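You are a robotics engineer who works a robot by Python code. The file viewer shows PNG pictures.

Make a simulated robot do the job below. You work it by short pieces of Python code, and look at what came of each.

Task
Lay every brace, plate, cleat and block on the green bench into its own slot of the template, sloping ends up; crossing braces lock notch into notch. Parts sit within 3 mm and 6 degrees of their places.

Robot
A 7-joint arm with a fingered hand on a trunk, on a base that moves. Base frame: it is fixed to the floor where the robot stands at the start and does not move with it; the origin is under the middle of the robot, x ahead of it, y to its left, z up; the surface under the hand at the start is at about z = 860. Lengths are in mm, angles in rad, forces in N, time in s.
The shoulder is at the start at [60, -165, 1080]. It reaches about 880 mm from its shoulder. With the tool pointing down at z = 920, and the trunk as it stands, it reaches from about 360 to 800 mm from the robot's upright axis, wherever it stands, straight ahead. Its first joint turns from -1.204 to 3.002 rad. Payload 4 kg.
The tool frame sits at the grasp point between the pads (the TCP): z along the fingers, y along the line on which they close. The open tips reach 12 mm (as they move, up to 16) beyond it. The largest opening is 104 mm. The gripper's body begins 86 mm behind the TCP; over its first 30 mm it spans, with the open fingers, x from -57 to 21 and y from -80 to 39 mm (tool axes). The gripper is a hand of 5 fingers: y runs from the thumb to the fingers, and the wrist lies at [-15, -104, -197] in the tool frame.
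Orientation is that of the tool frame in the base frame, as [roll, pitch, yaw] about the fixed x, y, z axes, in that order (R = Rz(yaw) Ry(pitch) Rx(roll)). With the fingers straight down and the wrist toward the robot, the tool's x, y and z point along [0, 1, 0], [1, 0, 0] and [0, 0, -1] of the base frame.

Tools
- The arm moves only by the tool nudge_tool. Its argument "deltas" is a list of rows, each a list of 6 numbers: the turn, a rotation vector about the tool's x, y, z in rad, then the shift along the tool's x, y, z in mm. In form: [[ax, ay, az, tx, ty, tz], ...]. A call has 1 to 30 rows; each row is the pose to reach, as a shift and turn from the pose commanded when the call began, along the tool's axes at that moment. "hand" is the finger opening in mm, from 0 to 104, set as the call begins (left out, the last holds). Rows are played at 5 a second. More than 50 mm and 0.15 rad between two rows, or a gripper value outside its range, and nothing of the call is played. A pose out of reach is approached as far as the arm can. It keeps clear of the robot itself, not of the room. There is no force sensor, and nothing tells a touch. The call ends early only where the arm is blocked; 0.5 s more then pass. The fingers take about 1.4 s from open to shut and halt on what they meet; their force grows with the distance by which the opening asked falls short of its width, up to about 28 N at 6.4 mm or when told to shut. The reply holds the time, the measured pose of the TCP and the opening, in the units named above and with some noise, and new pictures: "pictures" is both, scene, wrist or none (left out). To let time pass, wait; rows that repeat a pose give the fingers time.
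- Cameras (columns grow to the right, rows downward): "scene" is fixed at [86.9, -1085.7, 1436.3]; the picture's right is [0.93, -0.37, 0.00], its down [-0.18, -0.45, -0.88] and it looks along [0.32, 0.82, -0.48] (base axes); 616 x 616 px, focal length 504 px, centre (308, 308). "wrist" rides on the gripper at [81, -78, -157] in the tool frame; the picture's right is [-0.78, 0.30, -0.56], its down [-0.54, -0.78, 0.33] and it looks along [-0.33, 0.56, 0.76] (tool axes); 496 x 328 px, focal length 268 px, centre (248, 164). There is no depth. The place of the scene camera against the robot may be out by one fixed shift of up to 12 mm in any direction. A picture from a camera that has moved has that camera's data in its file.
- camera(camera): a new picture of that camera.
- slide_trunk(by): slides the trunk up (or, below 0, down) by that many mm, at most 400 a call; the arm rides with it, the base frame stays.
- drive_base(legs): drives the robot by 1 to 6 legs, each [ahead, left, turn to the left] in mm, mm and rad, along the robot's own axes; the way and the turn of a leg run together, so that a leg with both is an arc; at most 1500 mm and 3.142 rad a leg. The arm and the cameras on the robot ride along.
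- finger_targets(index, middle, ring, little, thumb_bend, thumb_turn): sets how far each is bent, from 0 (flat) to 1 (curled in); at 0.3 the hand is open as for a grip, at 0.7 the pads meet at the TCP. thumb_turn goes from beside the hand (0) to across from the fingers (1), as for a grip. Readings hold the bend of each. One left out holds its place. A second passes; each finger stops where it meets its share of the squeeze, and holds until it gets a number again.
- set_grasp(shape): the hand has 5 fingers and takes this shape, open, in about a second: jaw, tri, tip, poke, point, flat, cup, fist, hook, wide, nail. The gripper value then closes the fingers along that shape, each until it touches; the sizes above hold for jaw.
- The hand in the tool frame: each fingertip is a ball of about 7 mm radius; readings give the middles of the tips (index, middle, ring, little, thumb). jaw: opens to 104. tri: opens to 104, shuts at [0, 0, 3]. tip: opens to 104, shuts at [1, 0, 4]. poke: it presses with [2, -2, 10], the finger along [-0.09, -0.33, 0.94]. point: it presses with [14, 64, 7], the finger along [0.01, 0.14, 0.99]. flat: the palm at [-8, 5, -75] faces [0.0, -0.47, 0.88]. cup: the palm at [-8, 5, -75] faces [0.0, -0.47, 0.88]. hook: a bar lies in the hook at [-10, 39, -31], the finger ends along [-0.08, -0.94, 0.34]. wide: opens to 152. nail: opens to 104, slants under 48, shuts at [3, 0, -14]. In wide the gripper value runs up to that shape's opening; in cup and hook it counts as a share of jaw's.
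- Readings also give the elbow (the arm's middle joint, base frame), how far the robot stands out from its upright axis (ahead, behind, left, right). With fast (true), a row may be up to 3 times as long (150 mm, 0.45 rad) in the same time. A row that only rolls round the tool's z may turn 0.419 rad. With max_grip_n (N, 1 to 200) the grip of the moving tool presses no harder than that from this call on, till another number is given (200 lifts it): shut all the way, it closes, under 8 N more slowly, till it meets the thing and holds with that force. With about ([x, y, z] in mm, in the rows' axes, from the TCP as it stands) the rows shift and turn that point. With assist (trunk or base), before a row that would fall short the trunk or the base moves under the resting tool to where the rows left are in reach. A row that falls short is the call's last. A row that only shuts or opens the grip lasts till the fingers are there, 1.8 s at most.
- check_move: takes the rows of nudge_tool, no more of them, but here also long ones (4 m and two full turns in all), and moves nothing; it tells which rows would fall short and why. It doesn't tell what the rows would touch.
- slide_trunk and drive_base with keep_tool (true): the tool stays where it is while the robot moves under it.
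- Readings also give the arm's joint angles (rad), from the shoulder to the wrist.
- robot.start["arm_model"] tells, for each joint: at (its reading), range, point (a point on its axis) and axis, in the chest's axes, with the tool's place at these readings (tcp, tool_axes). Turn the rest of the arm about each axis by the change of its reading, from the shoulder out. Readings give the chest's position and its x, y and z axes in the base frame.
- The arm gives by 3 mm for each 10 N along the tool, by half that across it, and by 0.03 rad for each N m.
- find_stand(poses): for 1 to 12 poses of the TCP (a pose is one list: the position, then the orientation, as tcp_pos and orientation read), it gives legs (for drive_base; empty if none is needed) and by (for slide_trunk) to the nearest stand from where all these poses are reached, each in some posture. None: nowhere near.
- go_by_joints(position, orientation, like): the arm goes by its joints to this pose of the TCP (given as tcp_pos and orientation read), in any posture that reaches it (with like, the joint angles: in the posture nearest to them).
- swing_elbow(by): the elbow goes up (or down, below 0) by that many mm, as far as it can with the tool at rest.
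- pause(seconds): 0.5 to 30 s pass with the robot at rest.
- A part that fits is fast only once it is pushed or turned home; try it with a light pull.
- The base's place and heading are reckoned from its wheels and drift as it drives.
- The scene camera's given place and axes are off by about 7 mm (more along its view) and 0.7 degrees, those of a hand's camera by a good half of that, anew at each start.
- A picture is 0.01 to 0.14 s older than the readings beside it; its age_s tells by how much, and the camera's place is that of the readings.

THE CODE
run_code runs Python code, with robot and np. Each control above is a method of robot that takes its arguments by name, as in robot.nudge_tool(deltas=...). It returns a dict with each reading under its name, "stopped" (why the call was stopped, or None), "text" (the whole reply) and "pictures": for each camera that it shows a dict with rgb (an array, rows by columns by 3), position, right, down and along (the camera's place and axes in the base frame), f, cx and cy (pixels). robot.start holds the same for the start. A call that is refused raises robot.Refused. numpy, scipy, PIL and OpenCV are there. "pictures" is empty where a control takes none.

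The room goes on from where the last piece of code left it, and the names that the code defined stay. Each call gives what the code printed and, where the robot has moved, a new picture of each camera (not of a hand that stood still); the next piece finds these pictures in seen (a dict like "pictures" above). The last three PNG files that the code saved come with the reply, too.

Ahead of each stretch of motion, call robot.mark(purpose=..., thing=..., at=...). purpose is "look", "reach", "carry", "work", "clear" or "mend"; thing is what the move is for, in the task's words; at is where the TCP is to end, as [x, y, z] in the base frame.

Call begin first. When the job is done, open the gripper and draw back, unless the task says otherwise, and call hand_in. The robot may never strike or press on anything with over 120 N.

Request:
begin()

```text
The code runs in /workdir/runs/start0.
time: 0.0
tcp_pos: [335.2, -398.7, 1152.0]
orientation: [3.14, -0.002, 1.571]
opening: 103.9
shape: jaw
bend: [0.3, 0.3, 0.3, 0.3, 0.3, 0.97]
fingertips: [[5.8, 58.3, 3.2], [-10.7, 58.3, 3.7], [-27.6, 59.1, 0.7], [-42.8, 57.0, -19.0], [-0.3, -59.0, 2.4]]
joint angles: [0.81, 2.152, -0.257, 1.957, 2.091, -1.318, 0.19]
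elbow: [-60.1, -453.9, 1220.0]
trunk travel left (down, up): [-575.0, 335.0]
robot x, y, heading: [2.8, -0.3, -0.004]
stands out: [412.0, 240.0, 240.0, 529.0]
chest position: [1.3, -4.2, 1079.3]
chest axes: [[1.0, 0.0, -0.0003], [0.0, 1.0, 0.0038], [0.0003, -0.0038, 1.0]]
at 0 s; pictures: scene, wrist
```

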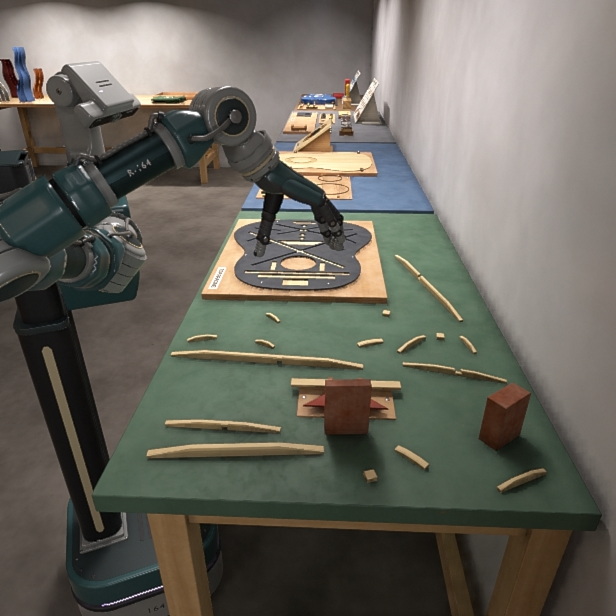

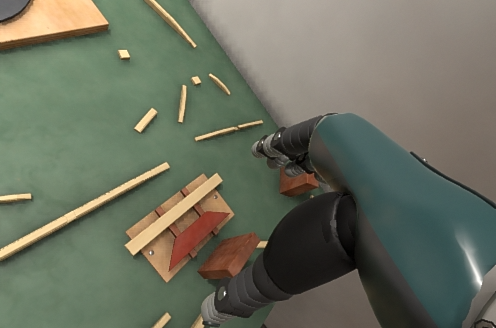

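```python
from PIL import Image
import cv2, json
print(robot.start.keys())
for k,v in robot.start.items():
    if k!='pictures': print(k, v)
P=robot.start['pictures']
for k in P:
    print(k,{a:b for a,b in P[k].items() if a!='rgb'})
def save(img,name,box=None,s=3):
    if box is not None:
        x0,y0,x1,y1=box
        img=img[y0:y1,x0:x1]
    im=Image.fromarray(np.ascontiguousarray(img)).resize((int(img.shape[1]*s),int(img.shape[0]*s)),Image.LANCZOS)
    im.save(name)
save(P['scene']['rgb'],'a.png',(190,205,400,315),6)
save(P['scene']['rgb'],'b.png',(130,240,570,510),3)
save(P['wrist']['rgb'],'c.png',None,3)
```

```text
dict_keys(['stopped', 'text', 'time', 'tcp_pos', 'orientation', 'opening', 'shape', 'bend', 'fingertips', 'joint angles', 'elbow', 'trunk travel left (down, up)', 'robot x, y, heading', 'stands out', 'chest position', 'chest axes', 'pictures', 'arm_model'])
stopped None
text time: 0.0
tcp_pos: [335.2, -398.7, 1152.0]
orientation: [3.14, -0.002, 1.571]
opening: 103.9
shape: jaw
bend: [0.3, 0.3, 0.3, 0.3, 0.3, 0.97]
fingertips: [[5.8, 58.3, 3.2], [-10.7, 58.3, 3.7], [-27.6, 59.1, 0.7], [-42.8, 57.0, -19.0], [-0.3, -59.0, 2.4]]
joint angles: [0.81, 2.152, -0.257, 1.957, 2.091, -1.318, 0.19]
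elbow: [-60.1, -453.9, 1220.0]
trunk travel left (down, up): [-575.0, 335.0]
robot x, y, heading: [2.8, -0.3, -0.004]
stands out: [412.0, 240.0, 240.0, 529.0]
chest position: [1.3, -4.2, 1079.3]
chest axes: [[1.0, 0.0, -0.0003], [0.0, 1.0, 0.0038], [0.0003, -0.0038, 1.0]]
time 0.0
tcp_pos [335.2, -398.7, 1152.0]
orientation [3.14, -0.002, 1.571]
opening 103.9
shape jaw
bend [0.3, 0.3, 0.3, 0.3, 0.3, 0.97]
fingertips [[5.8, 58.3, 3.2], [-10.7, 58.3, 3.7], [-27.6, 59.1, 0.7], [-42.8, 57.0, -19.0], [-0.3, -59.0, 2.4]]
joint angles [0.81, 2.152, -0.257, 1.957, 2.091, -1.318, 0.19]
elbow [-60.1, -453.9, 1220.0]
trunk travel left (down, up) [-575.0, 335.0]
robot x, y, heading [2.8, -0.3, -0.004]
stands out [412.0, 240.0, 240.0, 529.0]
chest position [1.3, -4.2, 1079.3]
chest axes [[1.0, 0.0, -0.0003], [0.0, 1.0, 0.0038], [0.0003, -0.0038, 1.0]]
arm_model {'at': [0.80913, 2.15199, -0.25639, 1.95582, 2.09108, -1.31685, 0.19094], 'range': [[-1.15192, 2.96706], [-0.40143, 2.56563], [-2.56563, 2.56563], [0.03491, 2.51327], [-2.86234, 2.86234], [-2.00713, 2.00713], [-3.00197, 3.00197]], 'point': [[59.7, -90.9, 0.3], [59.7, -160.9, 0.5], [19.2, -246.0, 39.5], [-59.0, -447.3, 141.5], [33.0, -444.8, 190.7], [231.0, -404.2, 271.3], [264.1, -404.5, 227.4]], 'axis': [[0.0, -1.0, 0.0038], [-0.6899, -0.0027, -0.7239], [-0.3975, -0.8343, 0.382], [-0.4102, 0.5339, 0.7393], [0.91, 0.1863, 0.3704], [0.1518, -0.9811, 0.1203], [0.602, -0.0048, -0.7985]], 'slides': [False, False, False, False, False, False, False], 'tcp': [335.5, -390.4, 74.0], 'tool_axes': [[-0.0003, 1.0, -0.0062], [1.0, 0.0003, 0.0002], [0.0002, -0.0062, -1.0]]}
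scene {'position': array([   86.9, -1085.7,  1436.3]), 'right': array([ 0.9298, -0.368 ,  0.    ]), 'down': array([-0.1762, -0.4452, -0.878 ]), 'along': array([ 0.3231,  0.8163, -0.4787]), 'f': 504.3, 'cx': 308.0, 'cy': 308.0, 'age_s': 0.108}
wrist {'position': array([ 257.4, -318.2, 1307.1]), 'right': array([ 0.2956, -0.7767,  0.5561]), 'down': array([-0.7777, -0.5337, -0.332 ]), 'along': array([ 0.5548, -0.3343, -0.7619]), 'f': 268.2, 'cx': 248.0, 'cy': 164.0, 'age_s': 0.033}
at 0 s; pictures: a.png, b.png, c.png
```

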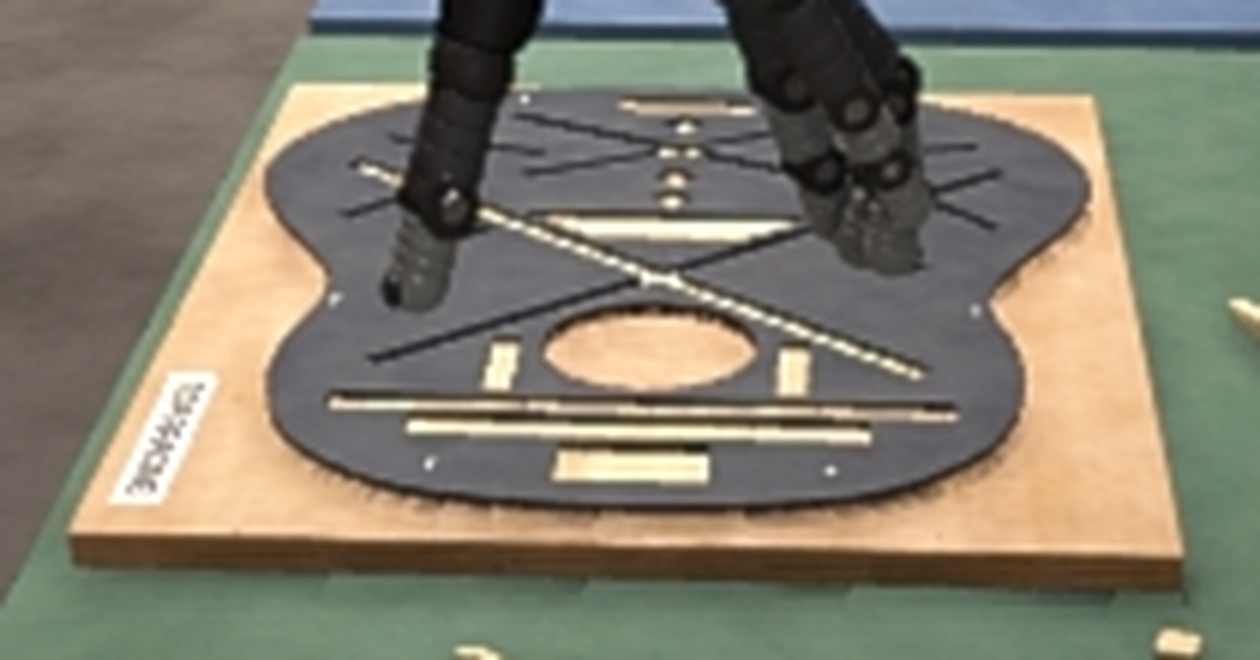

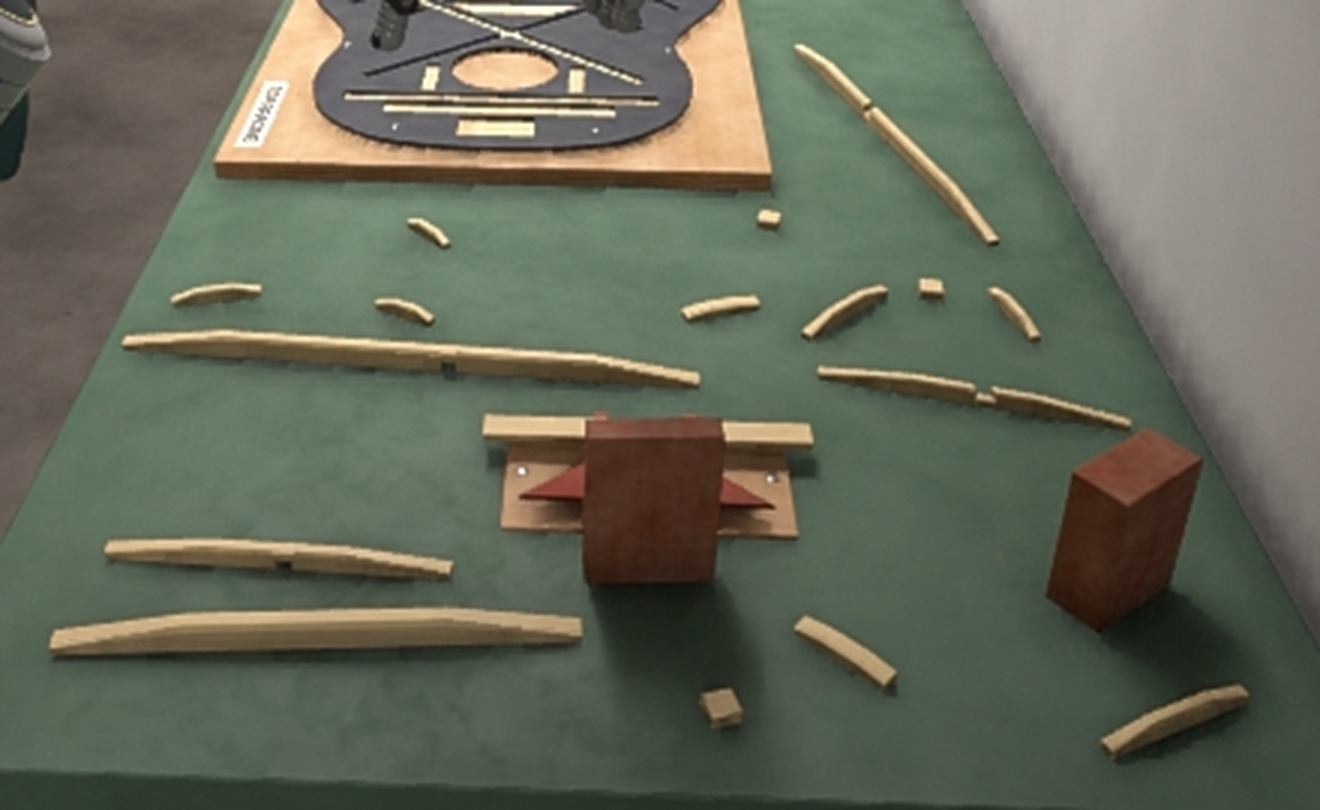

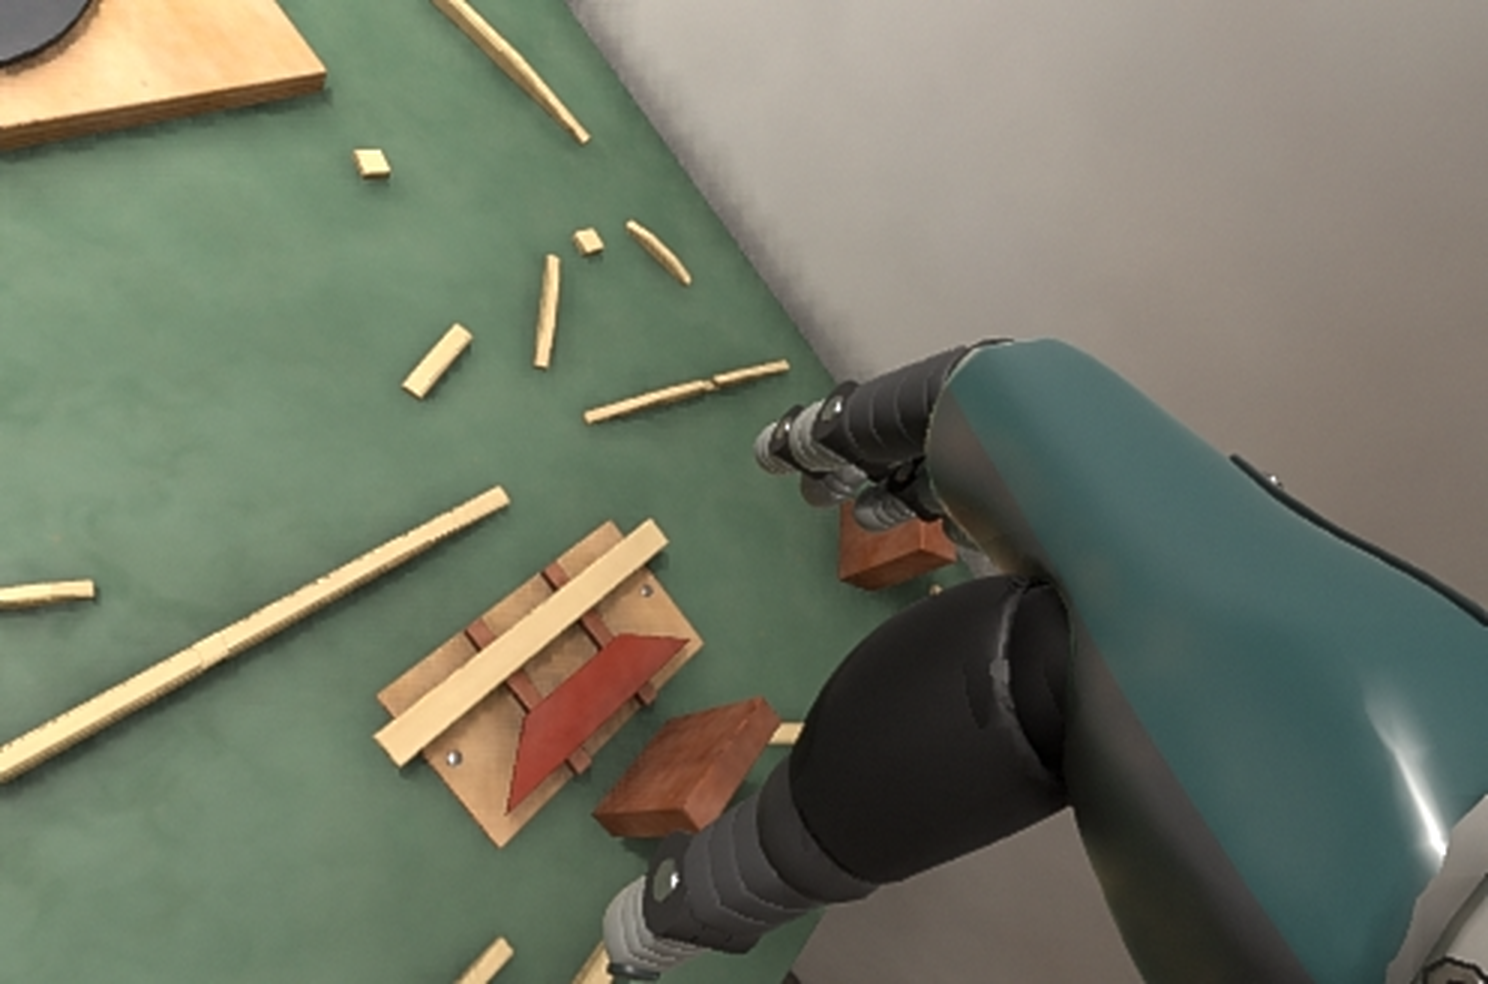

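```python
from scipy.spatial.transform import Rotation as Rot
import time, pickle
def grab(cam,n=6):
    ims=[];ps=[]
    for i in range(n):
        r=robot.camera(camera=cam); p=r['pictures'][cam]; ims.append(p['rgb'].astype(np.float32)); ps.append(p)
    q=dict(ps[-1]); q['rgb']=np.clip(np.mean(ims,0),0,255).astype(np.uint8); q['raw']=np.mean(ims,0)
    for k in ('position','right','down','along'): q[k]=np.mean([p[k] for p in ps],0)
    return q,r,ps
S0,r,ps=grab('scene',8)
print(r['text'])
W0,r,ps=grab('wrist',8)
print(r['text'])
for p in ps: print(p['position'],p['along'])
def camR(p):
    M=np.array([p['right'],p['down'],p['along']]).T
    U,_,Vt=np.linalg.svd(M); return U@Vt
def proj(p,X):
    X=np.asarray(X,float); c=(X-p['position'])@camR(p)
    return np.stack([p['cx']+p['f']*c[...,0]/c[...,2],p['cy']+p['f']*c[...,1]/c[...,2]],-1)
def unproj(p,uv,z):
    uv=np.asarray(uv,float)
    d=np.stack([(uv[...,0]-p['cx'])/p['f'],(uv[...,1]-p['cy'])/p['f'],np.ones(uv.shape[:-1])],-1)@camR(p).T
    t=(z-p['position'][2])/d[...,2]
    return p['position']+d*t[...,None]
def ortho(p,x0,x1,y0,y1,z,s,grid=50,name=None):
    # picture: x to the right, y up
    xs=x0+(np.arange(int((x1-x0)*s))+0.5)/s; ys=y1-(np.arange(int((y1-y0)*s))+0.5)/s
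    X,Y=np.meshgrid(xs,ys); uv=proj(p,np.stack([X,Y,np.full_like(X,z)],-1)).astype(np.float32)
    im=cv2.remap(p['rgb'],uv[...,0]-0.5,uv[...,1]-0.5,cv2.INTER_CUBIC)
    if grid:
        for gx in np.arange(np.ceil(x0/grid)*grid,x1,grid):
            u=int((gx-x0)*s); cv2.line(im,(u,0),(u,8),(255,255,0),1); cv2.putText(im,str(int(gx)),(u-12,20),0,0.4,(255,255,0),1)
            for gy in np.arange(np.ceil(y0/grid)*grid,y1,grid):
                v=int((y1-gy)*s); cv2.drawMarker(im,(u,v),(0,255,255),cv2.MARKER_CROSS,5,1)
        for gy in np.arange(np.ceil(y0/grid)*grid,y1,grid):
            v=int((y1-gy)*s); cv2.putText(im,str(int(gy)),(2,v+4),0,0.4,(255,255,0),1)
    if name: Image.fromarray(im).save(name)
    return im
ortho(S0,150,950,-800,0,865,1.6,name='a.png')
ortho(S0,150,950,-150,650,885,1.6,name='b.png')
ortho(W0,150,950,-800,0,865,1.6,name='c.png')
```

```text
taken
taken
[ 257.4 -318.2 1307.1] [ 0.5548 -0.3343 -0.7619]
[ 257.4 -318.2 1307.1] [ 0.5548 -0.3343 -0.7619]
[ 257.4 -318.2 1307.1] [ 0.5548 -0.3343 -0.7619]
[ 257.4 -318.2 1307.1] [ 0.5548 -0.3343 -0.7619]
[ 257.4 -318.2 1307.1] [ 0.5548 -0.3343 -0.7619]
[ 257.4 -318.2 1307.1] [ 0.5548 -0.3343 -0.7619]
[ 257.4 -318.2 1307.1] [ 0.5548 -0.3343 -0.7619]
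[ 257.4 -318.2 1307.1] [ 0.5548 -0.3343 -0.7619]
at 0 s; pictures: a.png, b.png, c.png
```

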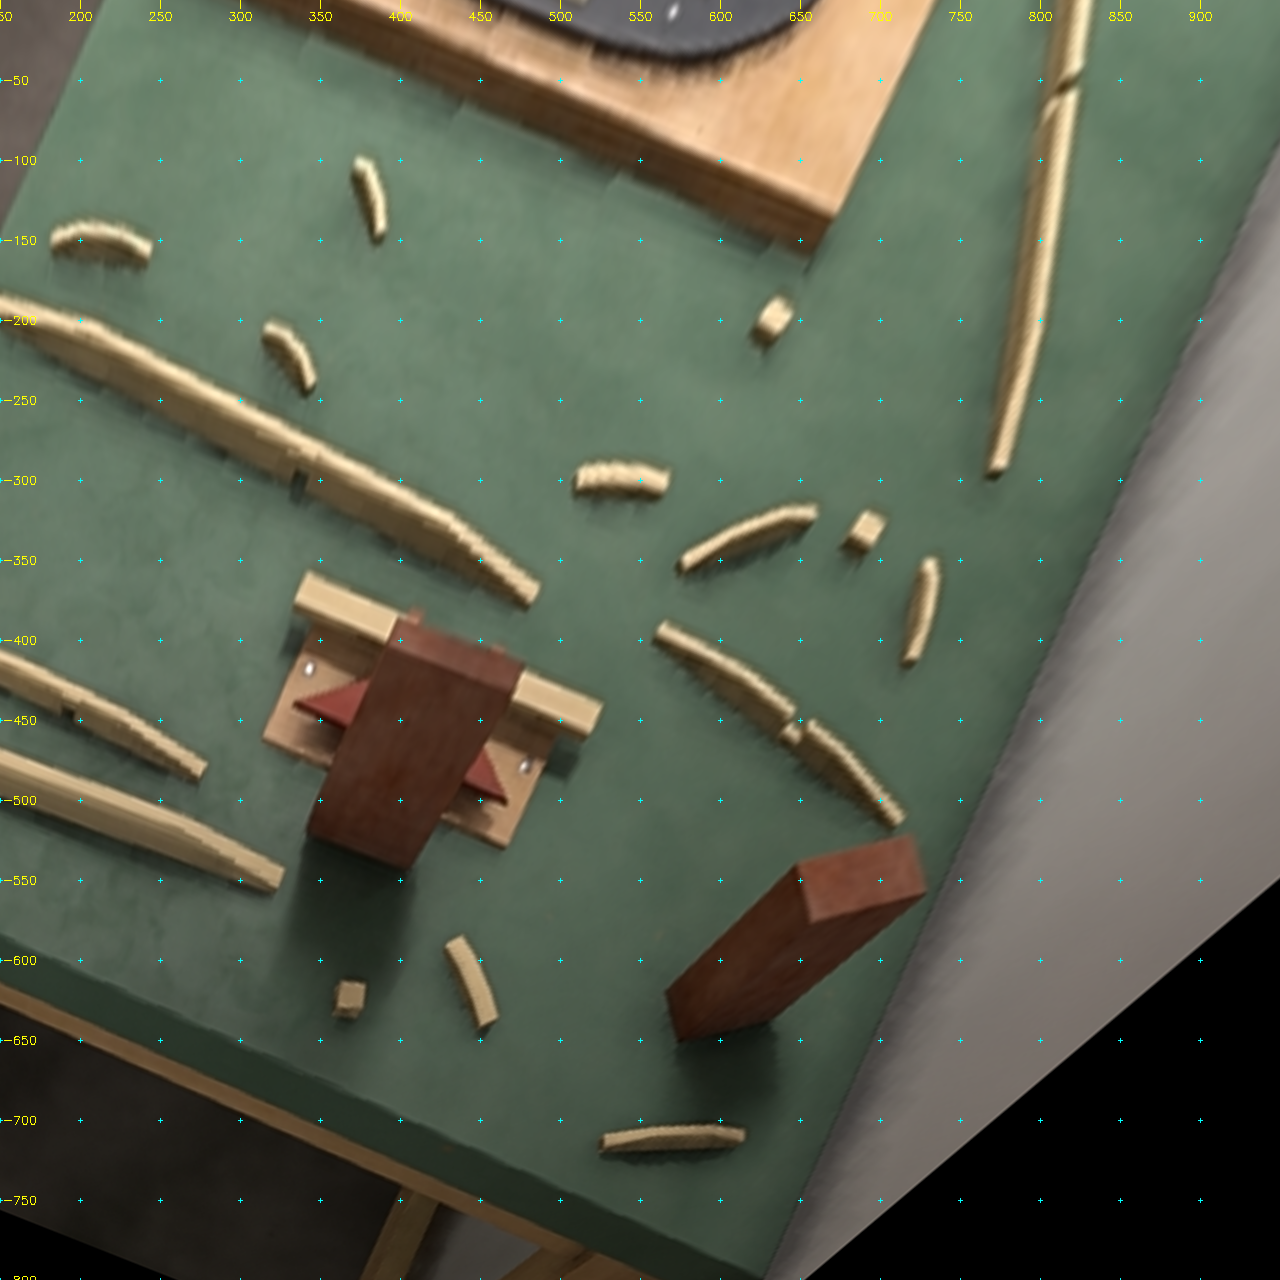

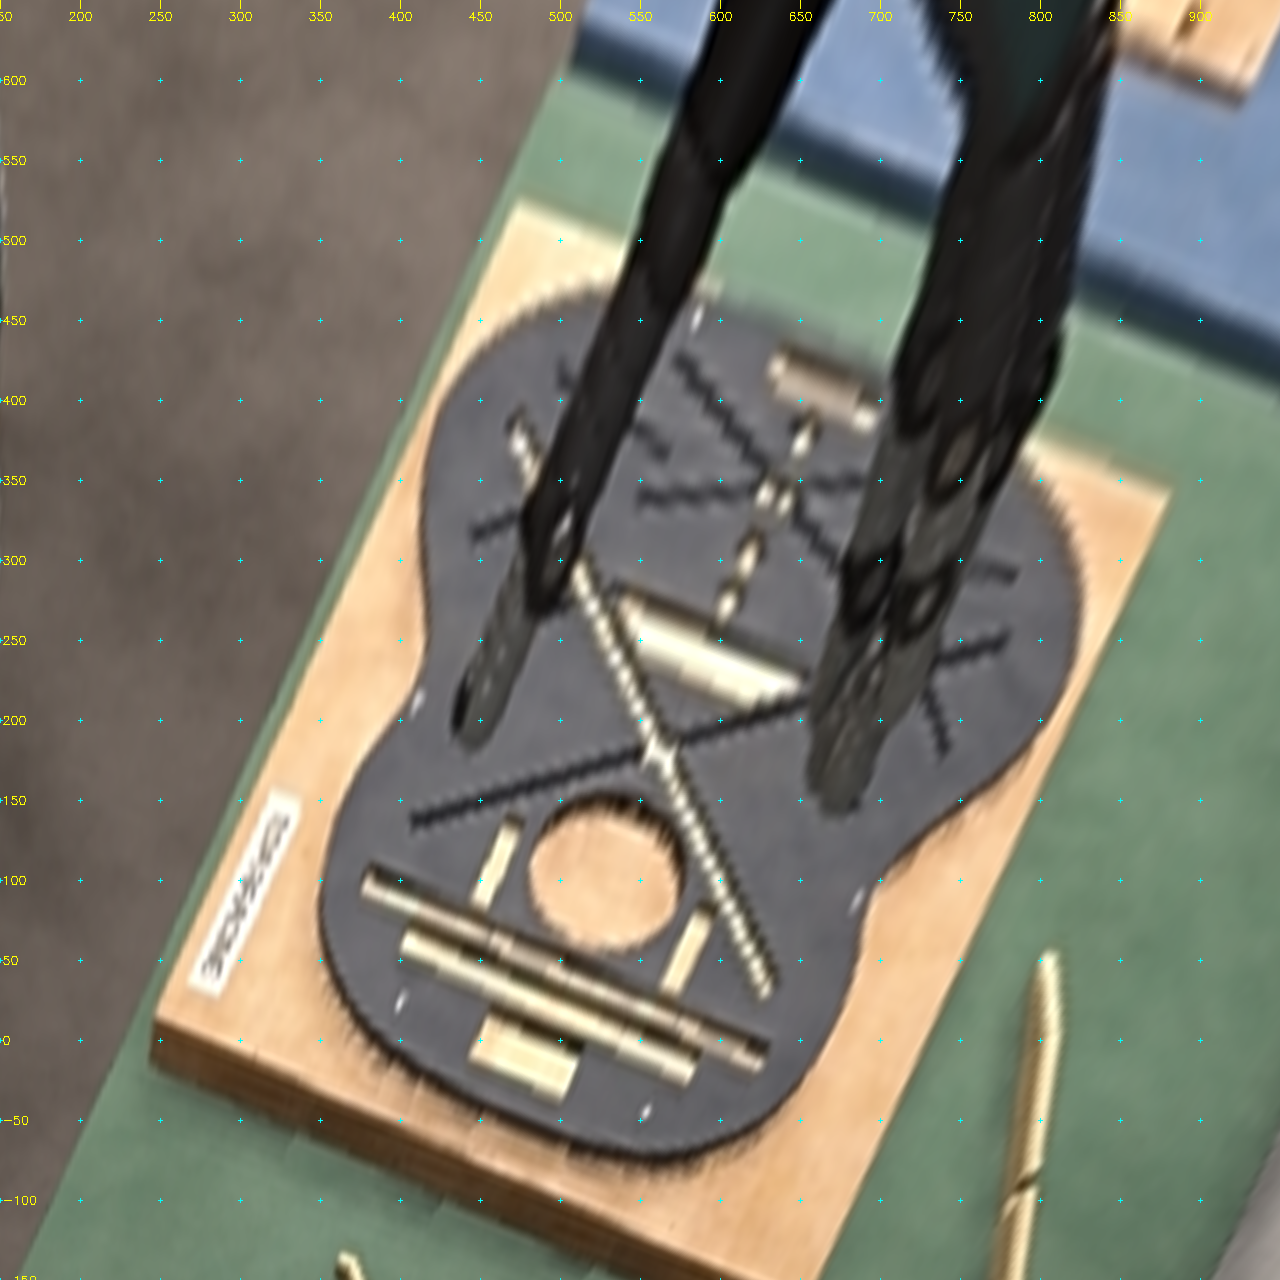

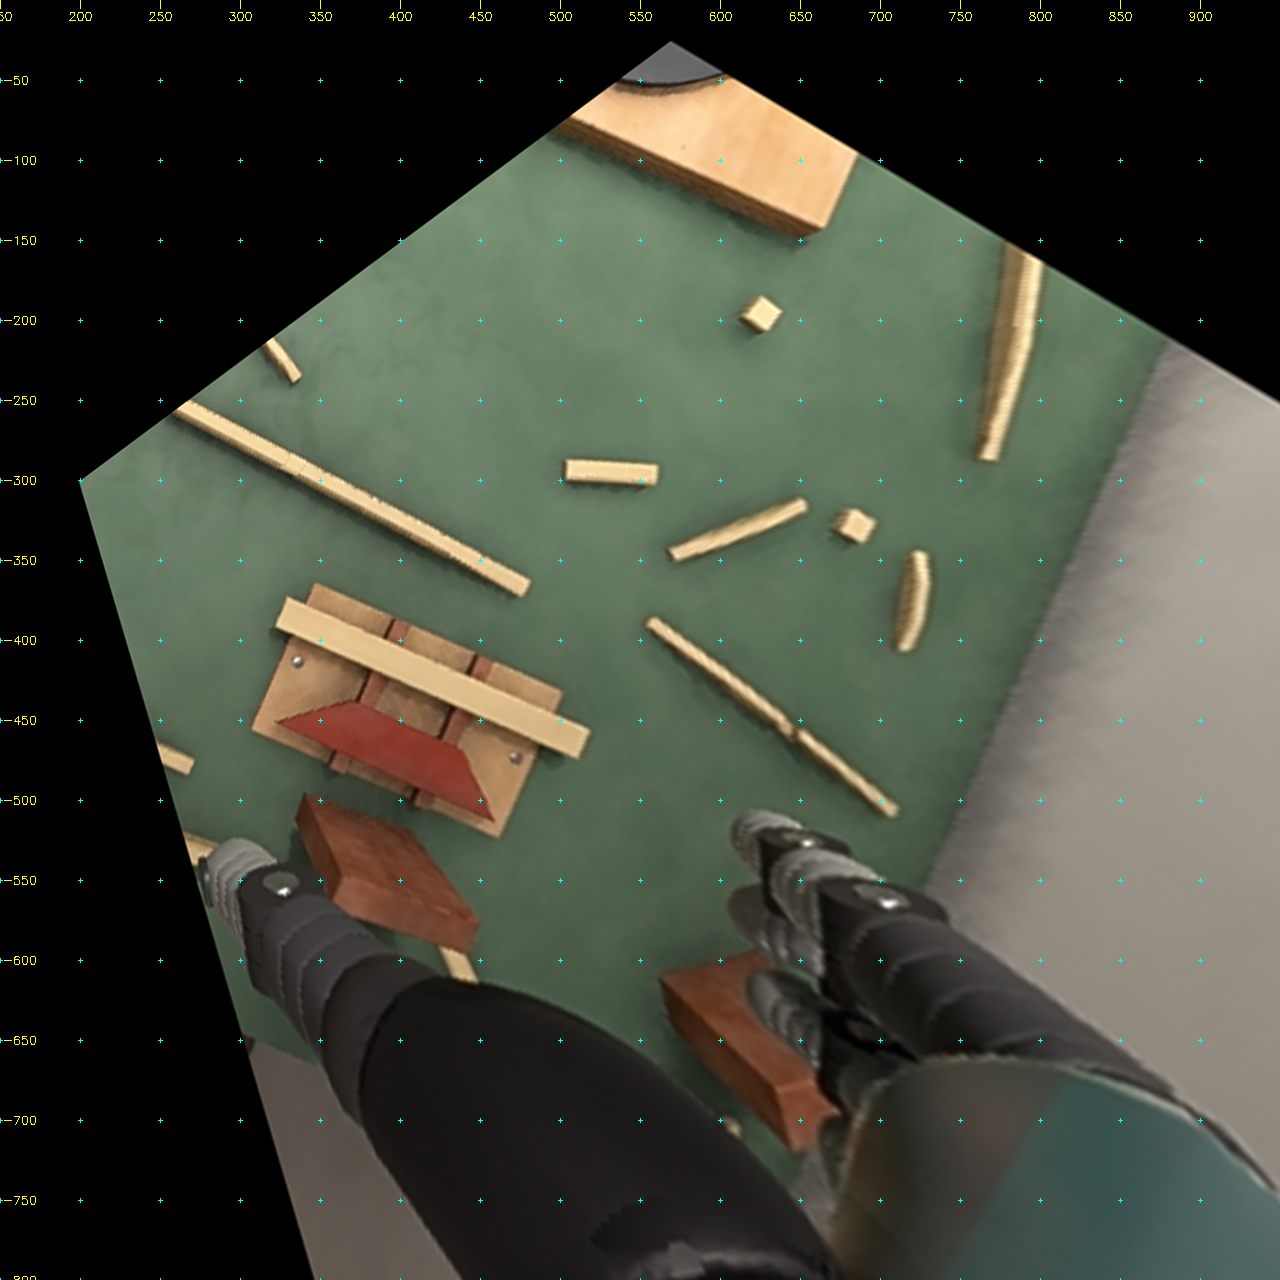

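```python
import os
print(os.cpu_count())
AM=robot.start['arm_model']
q0=np.array(AM['at']); QR=np.array(AM['range']); AP=np.array(AM['point']); AA=np.array(AM['axis']); AA/=np.linalg.norm(AA,axis=1)[:,None]
T0p=np.array(AM['tcp']); T0R=np.array(AM['tool_axes']).T
def rod(a,t):
    K=np.array([[0,-a[2],a[1]],[a[2],0,-a[0]],[-a[1],a[0],0]]); return np.eye(3)+np.sin(t)*K+(1-np.cos(t))*K@K
def fk(q,full=False):
    R=np.eye(3); t=np.zeros(3); pts=[];axs=[]
    for i in range(7):
        pts.append(R@AP[i]+t); axs.append(R@AA[i])
        Ri=rod(AA[i],q[i]-q0[i]); ti=AP[i]-Ri@AP[i]
        t=R@ti+t; R=R@Ri
    p=R@T0p+t; Rt=R@T0R
    return (p,Rt,np.array(pts),np.array(axs)) if full else (p,Rt)
def ik(p,R,q,it=60):
    q=q.copy()
    for k in range(it):
        pc,Rc,pts,axs=fk(q,True)
        e=np.r_[(p-pc)/300,Rot.from_matrix(R@Rc.T).as_rotvec()]
        if np.linalg.norm(e)<1e-3: return q,True
        J=np.vstack([np.cross(axs,pc-pts).T/300,axs.T])
        dq=J.T@np.linalg.solve(J@J.T+0.003*np.eye(6),e)
        dq*=min(1,0.4/np.abs(dq).max()); q=np.clip(q+dq,QR[:,0]+0.05,QR[:,1]-0.05)
    return q,False
def Rdown(phi):
    # tool y (thumb -> fingers) along heading phi (deg), z down
    a=np.radians(phi); y=np.array([np.cos(a),np.sin(a),0]); z=np.array([0,0,-1.]); return np.array([np.cross(y,z),y,z]).T
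p,R,pts,axs=fk(np.zeros(7),True); print(np.round(pts),np.round(axs,2),p)
save(S0['rgb'],'a.png',(0,40,300,616),2.2)
def rpy(R): return list(Rot.from_matrix(R).as_euler('xyz'))
print(rpy(Rdown(0)))
def pose(x,y,z,phi): return [x,y,z]+rpy(Rdown(phi))
r=robot.find_stand(poses=[pose(570,-712,875,-90),pose(765,295,895,80)]); print(r['text'])
r=robot.find_stand(poses=[pose(600,-625,940,-75),pose(478,-10,960,66)]); print(r['text'])
r=robot.find_stand(poses=[pose(215,-155,875,90),pose(765,295,895,80)]); print(r['text'])
```

```text
2
[[  60.  -91.    0.]
 [  60. -161.    1.]
 [  60. -161. -101.]
 [  80. -162. -339.]
 [  60. -163. -442.]
 [  60. -163. -659.]
 [  60. -164. -714.]] [[ 0. -1.  0.]
 [-1.  0. -0.]
 [ 0. -0. -1.]
 [-0. -1.  0.]
 [ 0. -0. -1.]
 [-0. -1.  0.]
 [ 0. -0. -1.]] [  24.6939565  -149.25911018 -879.92966567]
[np.float64(3.141592653589793), np.float64(0.0), np.float64(1.5707963267948966)]
legs: [[225.0, 75.0, 0.0]]
by: 0.0
legs: [[75.0, -75.0, 0.0]]
by: 0.0
legs: [[225.0, 150.0, 0.0]]
by: 0.0
at 0 s; pictures: scene, wrist, a.png
```

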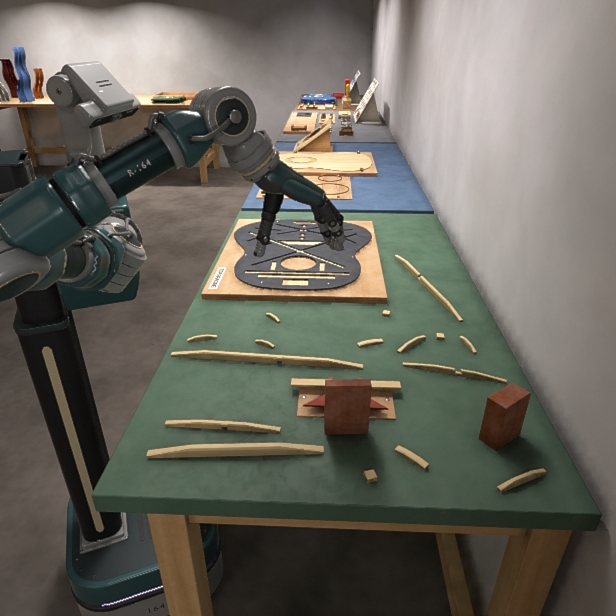

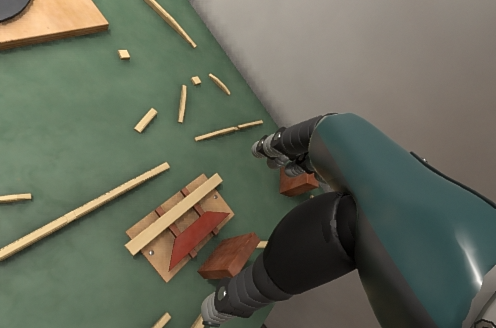

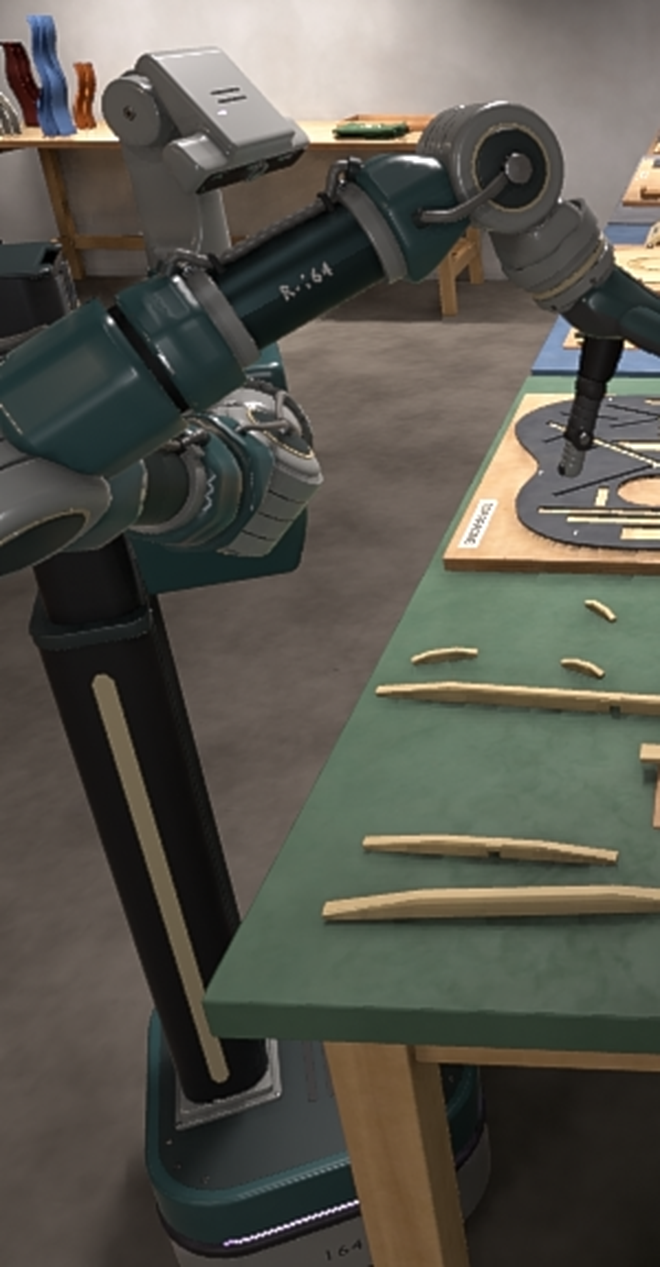

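```python
im=cv2.resize(S0['rgb'],None,fx=2,fy=2,interpolation=cv2.INTER_CUBIC)
def drawl(im,p,pts,s,col=(255,0,0),closed=False,off=(0,0)):
    uv=(proj(p,np.array(pts,float))-np.array(off))*s-0.5
    cv2.polylines(im,[np.round(uv*16).astype(np.int32)],closed,col,1,cv2.LINE_AA,4)
drawl(im,S0,[[0,0,0],[0,0,1400]],2)
drawl(im,S0,[[-100,0,0],[-100,0,1400]],2,(0,255,0))
for z in (200,300): drawl(im,S0,[[240,240,z],[240,-240,z],[-240,-240,z],[-240,240,z]],2,(255,255,0),True)
for z in (860,960,1060): drawl(im,S0,[[100,100,z],[100,-100,z],[-100,-100,z],[-100,100,z]],2,(0,255,255),True)
Image.fromarray(im[100:,:700]).save('a.png')
for uv in [(93,497),(240,212),(601,515),(434,213),(202,294),(387,297),(372,221),(239,219)]:
    print(uv,np.round(unproj(S0,uv,860)),np.round(unproj(S0,uv,878)))
```

```text
(93, 497) [ -13. -510.  860.] [  -9. -528.  878.]
(240, 212) [515. 673. 860.] [501. 618. 878.]
(601, 515) [ 630. -797.  860.] [ 613. -806.  878.]
(434, 213) [1169.  401.  860.] [1136.  354.  878.]
(202, 294) [255.  63. 860.] [250.  28. 878.]
(387, 297) [ 680. -122.  860.] [ 661. -152.  878.]
(372, 221) [917. 405. 860.] [891. 358. 878.]
(239, 219) [491. 597. 860.] [478. 544. 878.]
at 0 s; pictures: a.png
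```

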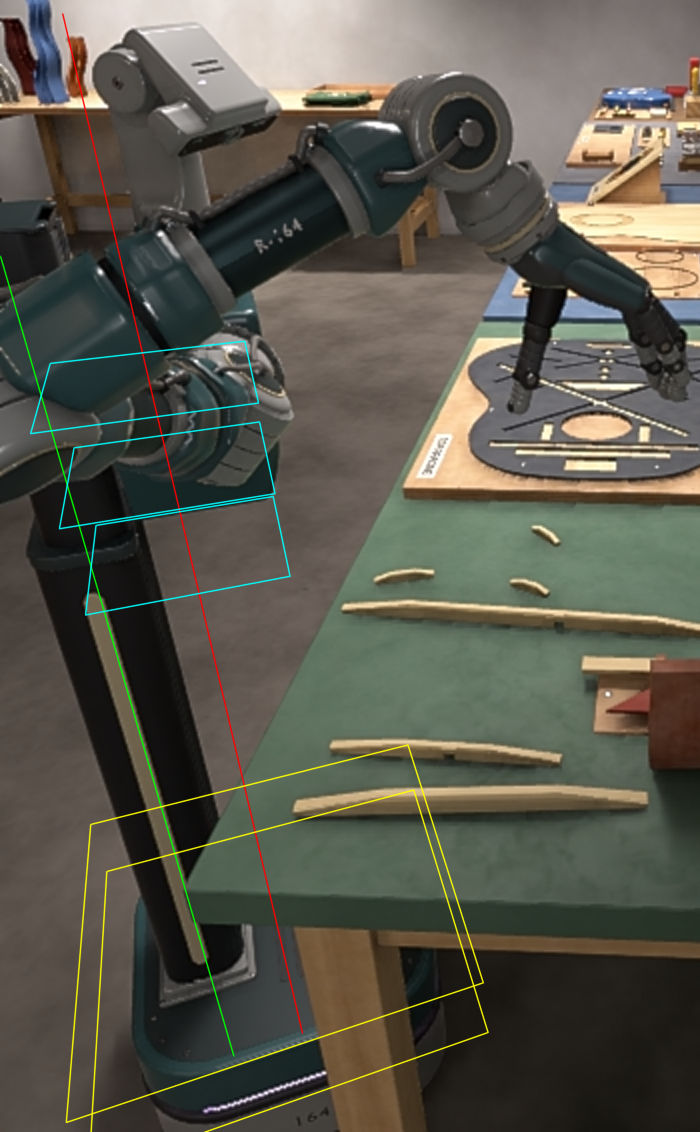

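```python
TH=np.radians(-24); U=np.array([np.cos(TH),np.sin(TH)]); V=np.array([-np.sin(TH),np.cos(TH)])
# name, x,y,z, long-axis direction
picks=dict(XA=(795,-100,875,83),XB=(308,-277,875,-28),TA=(630,-447,875,-38),TB=(187,-433,875,-28),TR=(200,-497,875,-23),POP=(420,-423,895,-24),BP=(392,-470,895,-24),
 B1=(375,-520,940,-20),B2=(600,-628,940,15),SH1=(533,-295,872,-2),SH2=(443,-613,872,-68),F1=(378,-123,872,-75),F2=(330,-222,872,-55),F3=(212,-153,872,-5),F4=(722,-378,872,80),F5=(612,-332,872,22),F6=(570,-712,872,3),
 C1=(627,-197,872,45),C2=(685,-328,872,-24),C3=(365,-622,872,-10))
slots=dict(X1=(595,195,895,17),X2=(550,210,895,-66),T1=(640,350,895,5),T2=(638,350,895,-52),TR=(503,48,895,-24),POP=(495,23,895,-24),BP=(595,242,895,-24),NB=(478,-7,960,-24),TBk=(662,410,960,-24),
 SH1=(460,113,895,66),SH2=(580,58,895,66),FL1=(470,328,895,20),FL2=(495,275,895,20),FL3=(532,392,895,-38),FR1=(730,205,895,-68),FR3=(745,300,895,-10),C=(652,381,895,20))
allp=list(picks.values())+list(slots.values())
best=[]
for sx in range(100,400,10):
  for sy in range(-300,100,10):
    worst=0
    for (x,y,z,d) in allp:
        b=1e9
        for ph in (d+90,d-90):
            w=np.array([x,y,z])+Rdown(ph)@np.array([-15,-104,-197]); D=np.linalg.norm(w-[sx,sy,1120])
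            b=min(b,max(D-600,260-D,0))
        worst=max(worst,b)
    best.append((worst,sx,sy,U@[sx,sy],V@[sx,sy]))
best.sort(key=lambda a:(round(a[0]/5),a[3]))
for b in best[:12]: print(np.round(b))
for (sx,sy) in [(200,-130),(230,-130),(250,-100)]:
    print(sx,sy)
    for nm,(x,y,z,d) in list(picks.items())+list(slots.items()):
        out=[]
        for ph in (d+90,d-90):
            w=np.array([x,y,z])+Rdown(ph)@np.array([-15,-104,-197]); out.append((ph,int(np.linalg.norm(w-[sx,sy,1120]))))
        print(' ',nm,out,end=';')
    print()
```

```text
[ 40. 260. -40. 254.  69.]
[ 42. 260. -50. 258.  60.]
[ 46. 230. -50. 230.  48.]
[ 45. 240. -50. 240.  52.]
[ 45. 250. -40. 245.  65.]
[ 44. 250. -50. 249.  56.]
[ 45. 270. -30. 259.  82.]
[ 45. 270. -40. 263.  73.]
[ 47. 270. -50. 267.  64.]
[ 51. 220. -50. 221.  44.]
[ 50. 240. -40. 236.  61.]
[ 49. 260. -30. 250.  78.]
200 -130
  XA [(173, 702), (-7, 493)];  XB [(62, 260), (-118, 158)];  TA [(52, 558), (-128, 534)];  TB [(62, 407), (-118, 210)];  TR [(67, 471), (-113, 271)];  POP [(66, 439), (-114, 315)];  BP [(66, 471), (-114, 326)];  B1 [(70, 516), (-110, 348)];  B2 [(105, 740), (-75, 538)];  SH1 [(88, 440), (-92, 331)];  SH2 [(22, 559), (-158, 546)];  F1 [(15, 102), (-165, 283)];  F2 [(35, 179), (-145, 213)];  F3 [(85, 138), (-95, 96)];  F4 [(170, 677), (-10, 486)];  F5 [(112, 551), (-68, 379)];  F6 [(93, 790), (-87, 595)];  C1 [(135, 529), (-45, 346)];  C2 [(66, 548), (-114, 525)];  C3 [(80, 620), (-100, 425)];  X1 [(107, 497), (-73, 547)];  X2 [(24, 386), (-156, 591)];  T1 [(95, 598), (-85, 716)];  T2 [(38, 545), (-142, 755)];  TR [(66, 286), (-114, 434)];  POP [(66, 272), (-114, 412)];  BP [(66, 456), (-114, 635)];  NB [(66, 253), (-114, 381)];  TBk [(66, 617), (-114, 808)];  SH1 [(156, 420), (-24, 315)];  SH2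 [(156, 507), (-24, 354)];  FL1 [(110, 486), (-70, 593)];  FL2 [(110, 466), (-70, 555)];  FL3 [(52, 514), (-128, 724)];  FR1 [(22, 522), (-158, 732)];  FR3 [(80, 632), (-100, 766)];  C [(110, 653), (-70, 725)];
230 -130
  XA [(173, 672), (-7, 463)];  XB [(62, 254), (-118, 132)];  TA [(52, 538), (-128, 507)];  TB [(62, 412), (-118, 209)];  TR [(67, 474), (-113, 269)];  POP [(66, 426), (-114, 292)];  BP [(66, 461), (-114, 306)];  B1 [(70, 508), (-110, 332)];  B2 [(105, 723), (-75, 519)];  SH1 [(88, 417), (-92, 302)];  SH2 [(22, 551), (-158, 529)];  F1 [(15, 80), (-165, 254)];  F2 [(35, 173), (-145, 184)];  F3 [(85, 138), (-95, 99)];  F4 [(170, 649), (-10, 460)];  F5 [(112, 526), (-68, 351)];  F6 [(93, 775), (-87, 578)];  C1 [(135, 500), (-45, 317)];  C2 [(66, 523), (-114, 495)];  C3 [(80, 613), (-100, 414)];  X1 [(107, 470), (-73, 528)];  X2 [(24, 367), (-156, 569)];  T1 [(95, 576), (-85, 699)];  T2 [(38, 525), (-142, 735)];  TR [(66, 257), (-114, 411)];  POP [(66, 243), (-114, 389)];  BP [(66, 432), (-114, 616)];  NB [(66, 223), (-114, 357)];  TBk [(66, 597), (-114, 790)];  SH1 [(156, 395), (-24, 301)];  SH2 [(156, 479), (-24, 331)];  FL1 [(110, 467), (-70, 583)];  FL2 [(110, 444), (-70, 542)];  FL3 [(52, 498), (-128, 708)];  FR1 [(22, 497), (-158, 707)];  FR3 [(80, 606), (-100, 745)];  C [(110, 631), (-70, 709)];
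250 -100
  XA [(173, 651), (-7, 442)];  XB [(62, 280), (-118, 131)];  TA [(52, 549), (-128, 504)];  TB [(62, 445), (-118, 240)];  TR [(67, 506), (-113, 300)];  POP [(66, 447), (-114, 299)];  BP [(66, 485), (-114, 319)];  B1 [(70, 533), (-110, 349)];  B2 [(105, 737), (-75, 530)];  SH1 [(88, 422), (-92, 290)];  SH2 [(22, 577), (-158, 543)];  F1 [(15, 87), (-165, 231)];  F2 [(35, 200), (-145, 172)];  F3 [(85, 169), (-95, 84)];  F4 [(170, 643), (-10, 461)];  F5 [(112, 528), (-68, 343)];  F6 [(93, 793), (-87, 592)];  C1 [(135, 490), (-45, 299)];  C2 [(66, 525), (-114, 483)];  C3 [(80, 638), (-100, 436)];  X1 [(107, 438), (-73, 493)];  X2 [(24, 331), (-156, 534)];  T1 [(95, 541), (-85, 663)];  T2 [(38, 490), (-142, 699)];  TR [(66, 230), (-114, 377)];  POP [(66, 219), (-114, 354)];  BP [(66, 398), (-114, 580)];  NB [(66, 202), (-114, 323)];  TBk [(66, 561), (-114, 754)];  SH1 [(156, 362), (-24, 266)];  SH2 [(156, 450), (-24, 296)];  FL1 [(110, 431), (-70, 548)];  FL2 [(110, 409), (-70, 507)];  FL3 [(52, 462), (-128, 672)];  FR1 [(22, 464), (-158, 674)];  FR3 [(80, 574), (-100, 710)];  C [(110, 596), (-70, 673)];
at 0 s; pictures: none, as the robot has not moved
```

```python
pz,R0z,ptsz,_=fk(np.zeros(7),True)
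SH=np.array([59.7,-161,0.5]); E0=np.array([20.,0,-340]); F0=np.array([-20.,0,-320])
WT=R0z.T@(ptsz[5]-pz); print(WT)
def Ry(a): c,s=np.cos(a),np.sin(a); return np.array([[c,0,s],[0,1,0],[-s,0,c]])
def Rz(a): c,s=np.cos(a),np.sin(a); return np.array([[c,-s,0],[s,c,0],[0,0,1]])
def Rx(a): c,s=np.cos(a),np.sin(a); return np.array([[1,0,0],[0,c,-s],[0,s,c]])
PSI=np.linspace(0,2*np.pi,48,endpoint=False)
def ik_all(p,R):
    # chest frame; natural branch (q2<pi/2); returns q (n,7) for two wrist branches, elbow
    w=p+R@WT-SH; D=np.linalg.norm(w); l1,l2=np.linalg.norm(E0),np.linalg.norm(F0)
    c=(D*D-l1*l1-l2*l2)/(2*l1*l2)
    if abs(c)>1: return None
    q4=np.arccos(c)-np.arctan2(20,340)-np.arctan2(20,320)
    q4=np.arccos(c)+np.arctan2(20,340)+np.arctan2(20,320) if abs(np.linalg.norm(E0+Ry(-q4)@F0)-D)>0.5 else q4
    w0=E0+Ry(-q4)@F0; a=w0/D; b=w/D
    ax=np.cross(a,b); Ra=rod(ax/np.linalg.norm(ax),np.arccos(np.clip(a@b,-1,1)))
    Ru=Rot.from_rotvec(PSI[:,None]*b).as_matrix()@Ra
    e=-Rot.from_matrix(Ru).as_euler('YXZ')
    Rw=np.transpose(Ru@Ry(-q4),(0,2,1))@R@R0z.T
    g=-Rot.from_matrix(Rw).as_euler('ZYZ')
    g2=np.c_[(g[:,0]+2*np.pi)%(2*np.pi)-np.pi,-g[:,1],(g[:,2]+2*np.pi)%(2*np.pi)-np.pi]
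    el=Ru@E0+SH
    return np.c_[e,np.full(len(e),q4),g],np.c_[e,np.full(len(e),q4),g2],el,w+SH
def boxd(P):
    lo=np.array([-160,-110,-125]); hi=np.array([105,110,420]); return np.linalg.norm(np.maximum(0,np.maximum(lo-P,P-hi)),axis=-1)
def margin(x,y,z,ph,stand,hz,det=False):
    ox,oy,hd=stand; Rb=Rz(np.radians(hd)); p=Rb.T@(np.array([x-ox,y-oy,z-hz])); R=Rb.T@Rdown(ph)
    s=ik_all(p,R)
    if s is None: return -1
    q,_,el,w=s
    m=np.minimum(q-QR[:,0],QR[:,1]-q).min(1)
    m=np.minimum(m,np.pi/2-q[:,1]+0.0)
    m=np.minimum(m,(el[:,2]+hz-1000)/200)
    m=np.minimum(m,(boxd(el)-60)/200); m=np.minimum(m,(boxd((el+w)/2)-55)/200)
    hp=p+np.array([[0,0,0],[-15,-104,-197],[81,-78,-157],[-20,40,-60]])@R.T
    m=np.minimum(m,(boxd(hp).min()-55)/200)
    i=m.argmax()
    return (m[i],q[i],el[i]) if det else m[i]
def evalstand(stand,hzs=(1080,1180,1300,1400),verbose=False):
    res={}
    for nm,(x,y,z,d) in [('p'+k,v) for k,v in picks.items()]+[('s'+k,v) for k,v in slots.items()]:
        res[nm]=max((margin(x,y,z,ph,stand,hz),ph,hz) for ph in (d+90,d-90) for hz in hzs)
    return res
import warnings; warnings.filterwarnings('ignore')
out=[]
t=time.time()
for sx in (170,210,250):
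  for sy in (-110,-70,-30):
    for hd in (0,12,24):
        o=np.array([sx,sy,0])-Rz(np.radians(hd))@SH
        res=evalstand((o[0],o[1],hd))
        bad={k:round(v[0],2) for k,v in res.items() if v[0]<0.2}
        print(sx,sy,hd,np.round(o[:2]),bad)
print(time.time()-t)
```

```text
[ -14.99210944 -104.45917278 -197.23949025]
170 -110 0 [110.  51.] {'sTBk': np.float64(0.05), 'sFL3': np.float64(0.19), 'sFR3': np.float64(0.17), 'sC': -1}
170 -110 12 [78. 35.] {'sC': -1}
170 -110 24 [50. 13.] {'sC': -1}
170 -70 0 [110.  91.] {'sC': np.float64(0.11)}
170 -70 12 [78. 75.] {}
170 -70 24 [50. 53.] {}
170 -30 0 [110. 131.] {'pF6': -1}
170 -30 12 [ 78. 115.] {'pF6': -1}
170 -30 24 [50. 93.] {'pF6': -1}
210 -110 0 [150.  51.] {'sTBk': np.float64(0.12), 'sFL3': np.float64(0.19), 'sC': np.float64(0.07)}
210 -110 12 [118.  35.] {}
210 -110 24 [90. 13.] {}
210 -70 0 [150.  91.] {}
210 -70 12 [118.  75.] {}
210 -70 24 [90. 53.] {}
210 -30 0 [150. 131.] {'pF6': -1}
210 -30 12 [118. 115.] {'pF6': -1}
210 -30 24 [90. 93.] {'pF6': -1}
250 -110 0 [190.  51.] {'sTBk': np.float64(0.15), 'sFL3': np.float64(0.19), 'sC': np.float64(0.15)}
250 -110 12 [158.  35.] {}
250 -110 24 [130.  13.] {}
250 -70 0 [190.  91.] {}
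250 -70 12 [158.  75.] {}
250 -70 24 [130.  53.] {}
250 -30 0 [190. 131.] {}
250 -30 12 [158. 115.] {}
250 -30 24 [130.  93.] {}
11.019621849060059
at 0 s; pictures: none, as the robot has not moved
```

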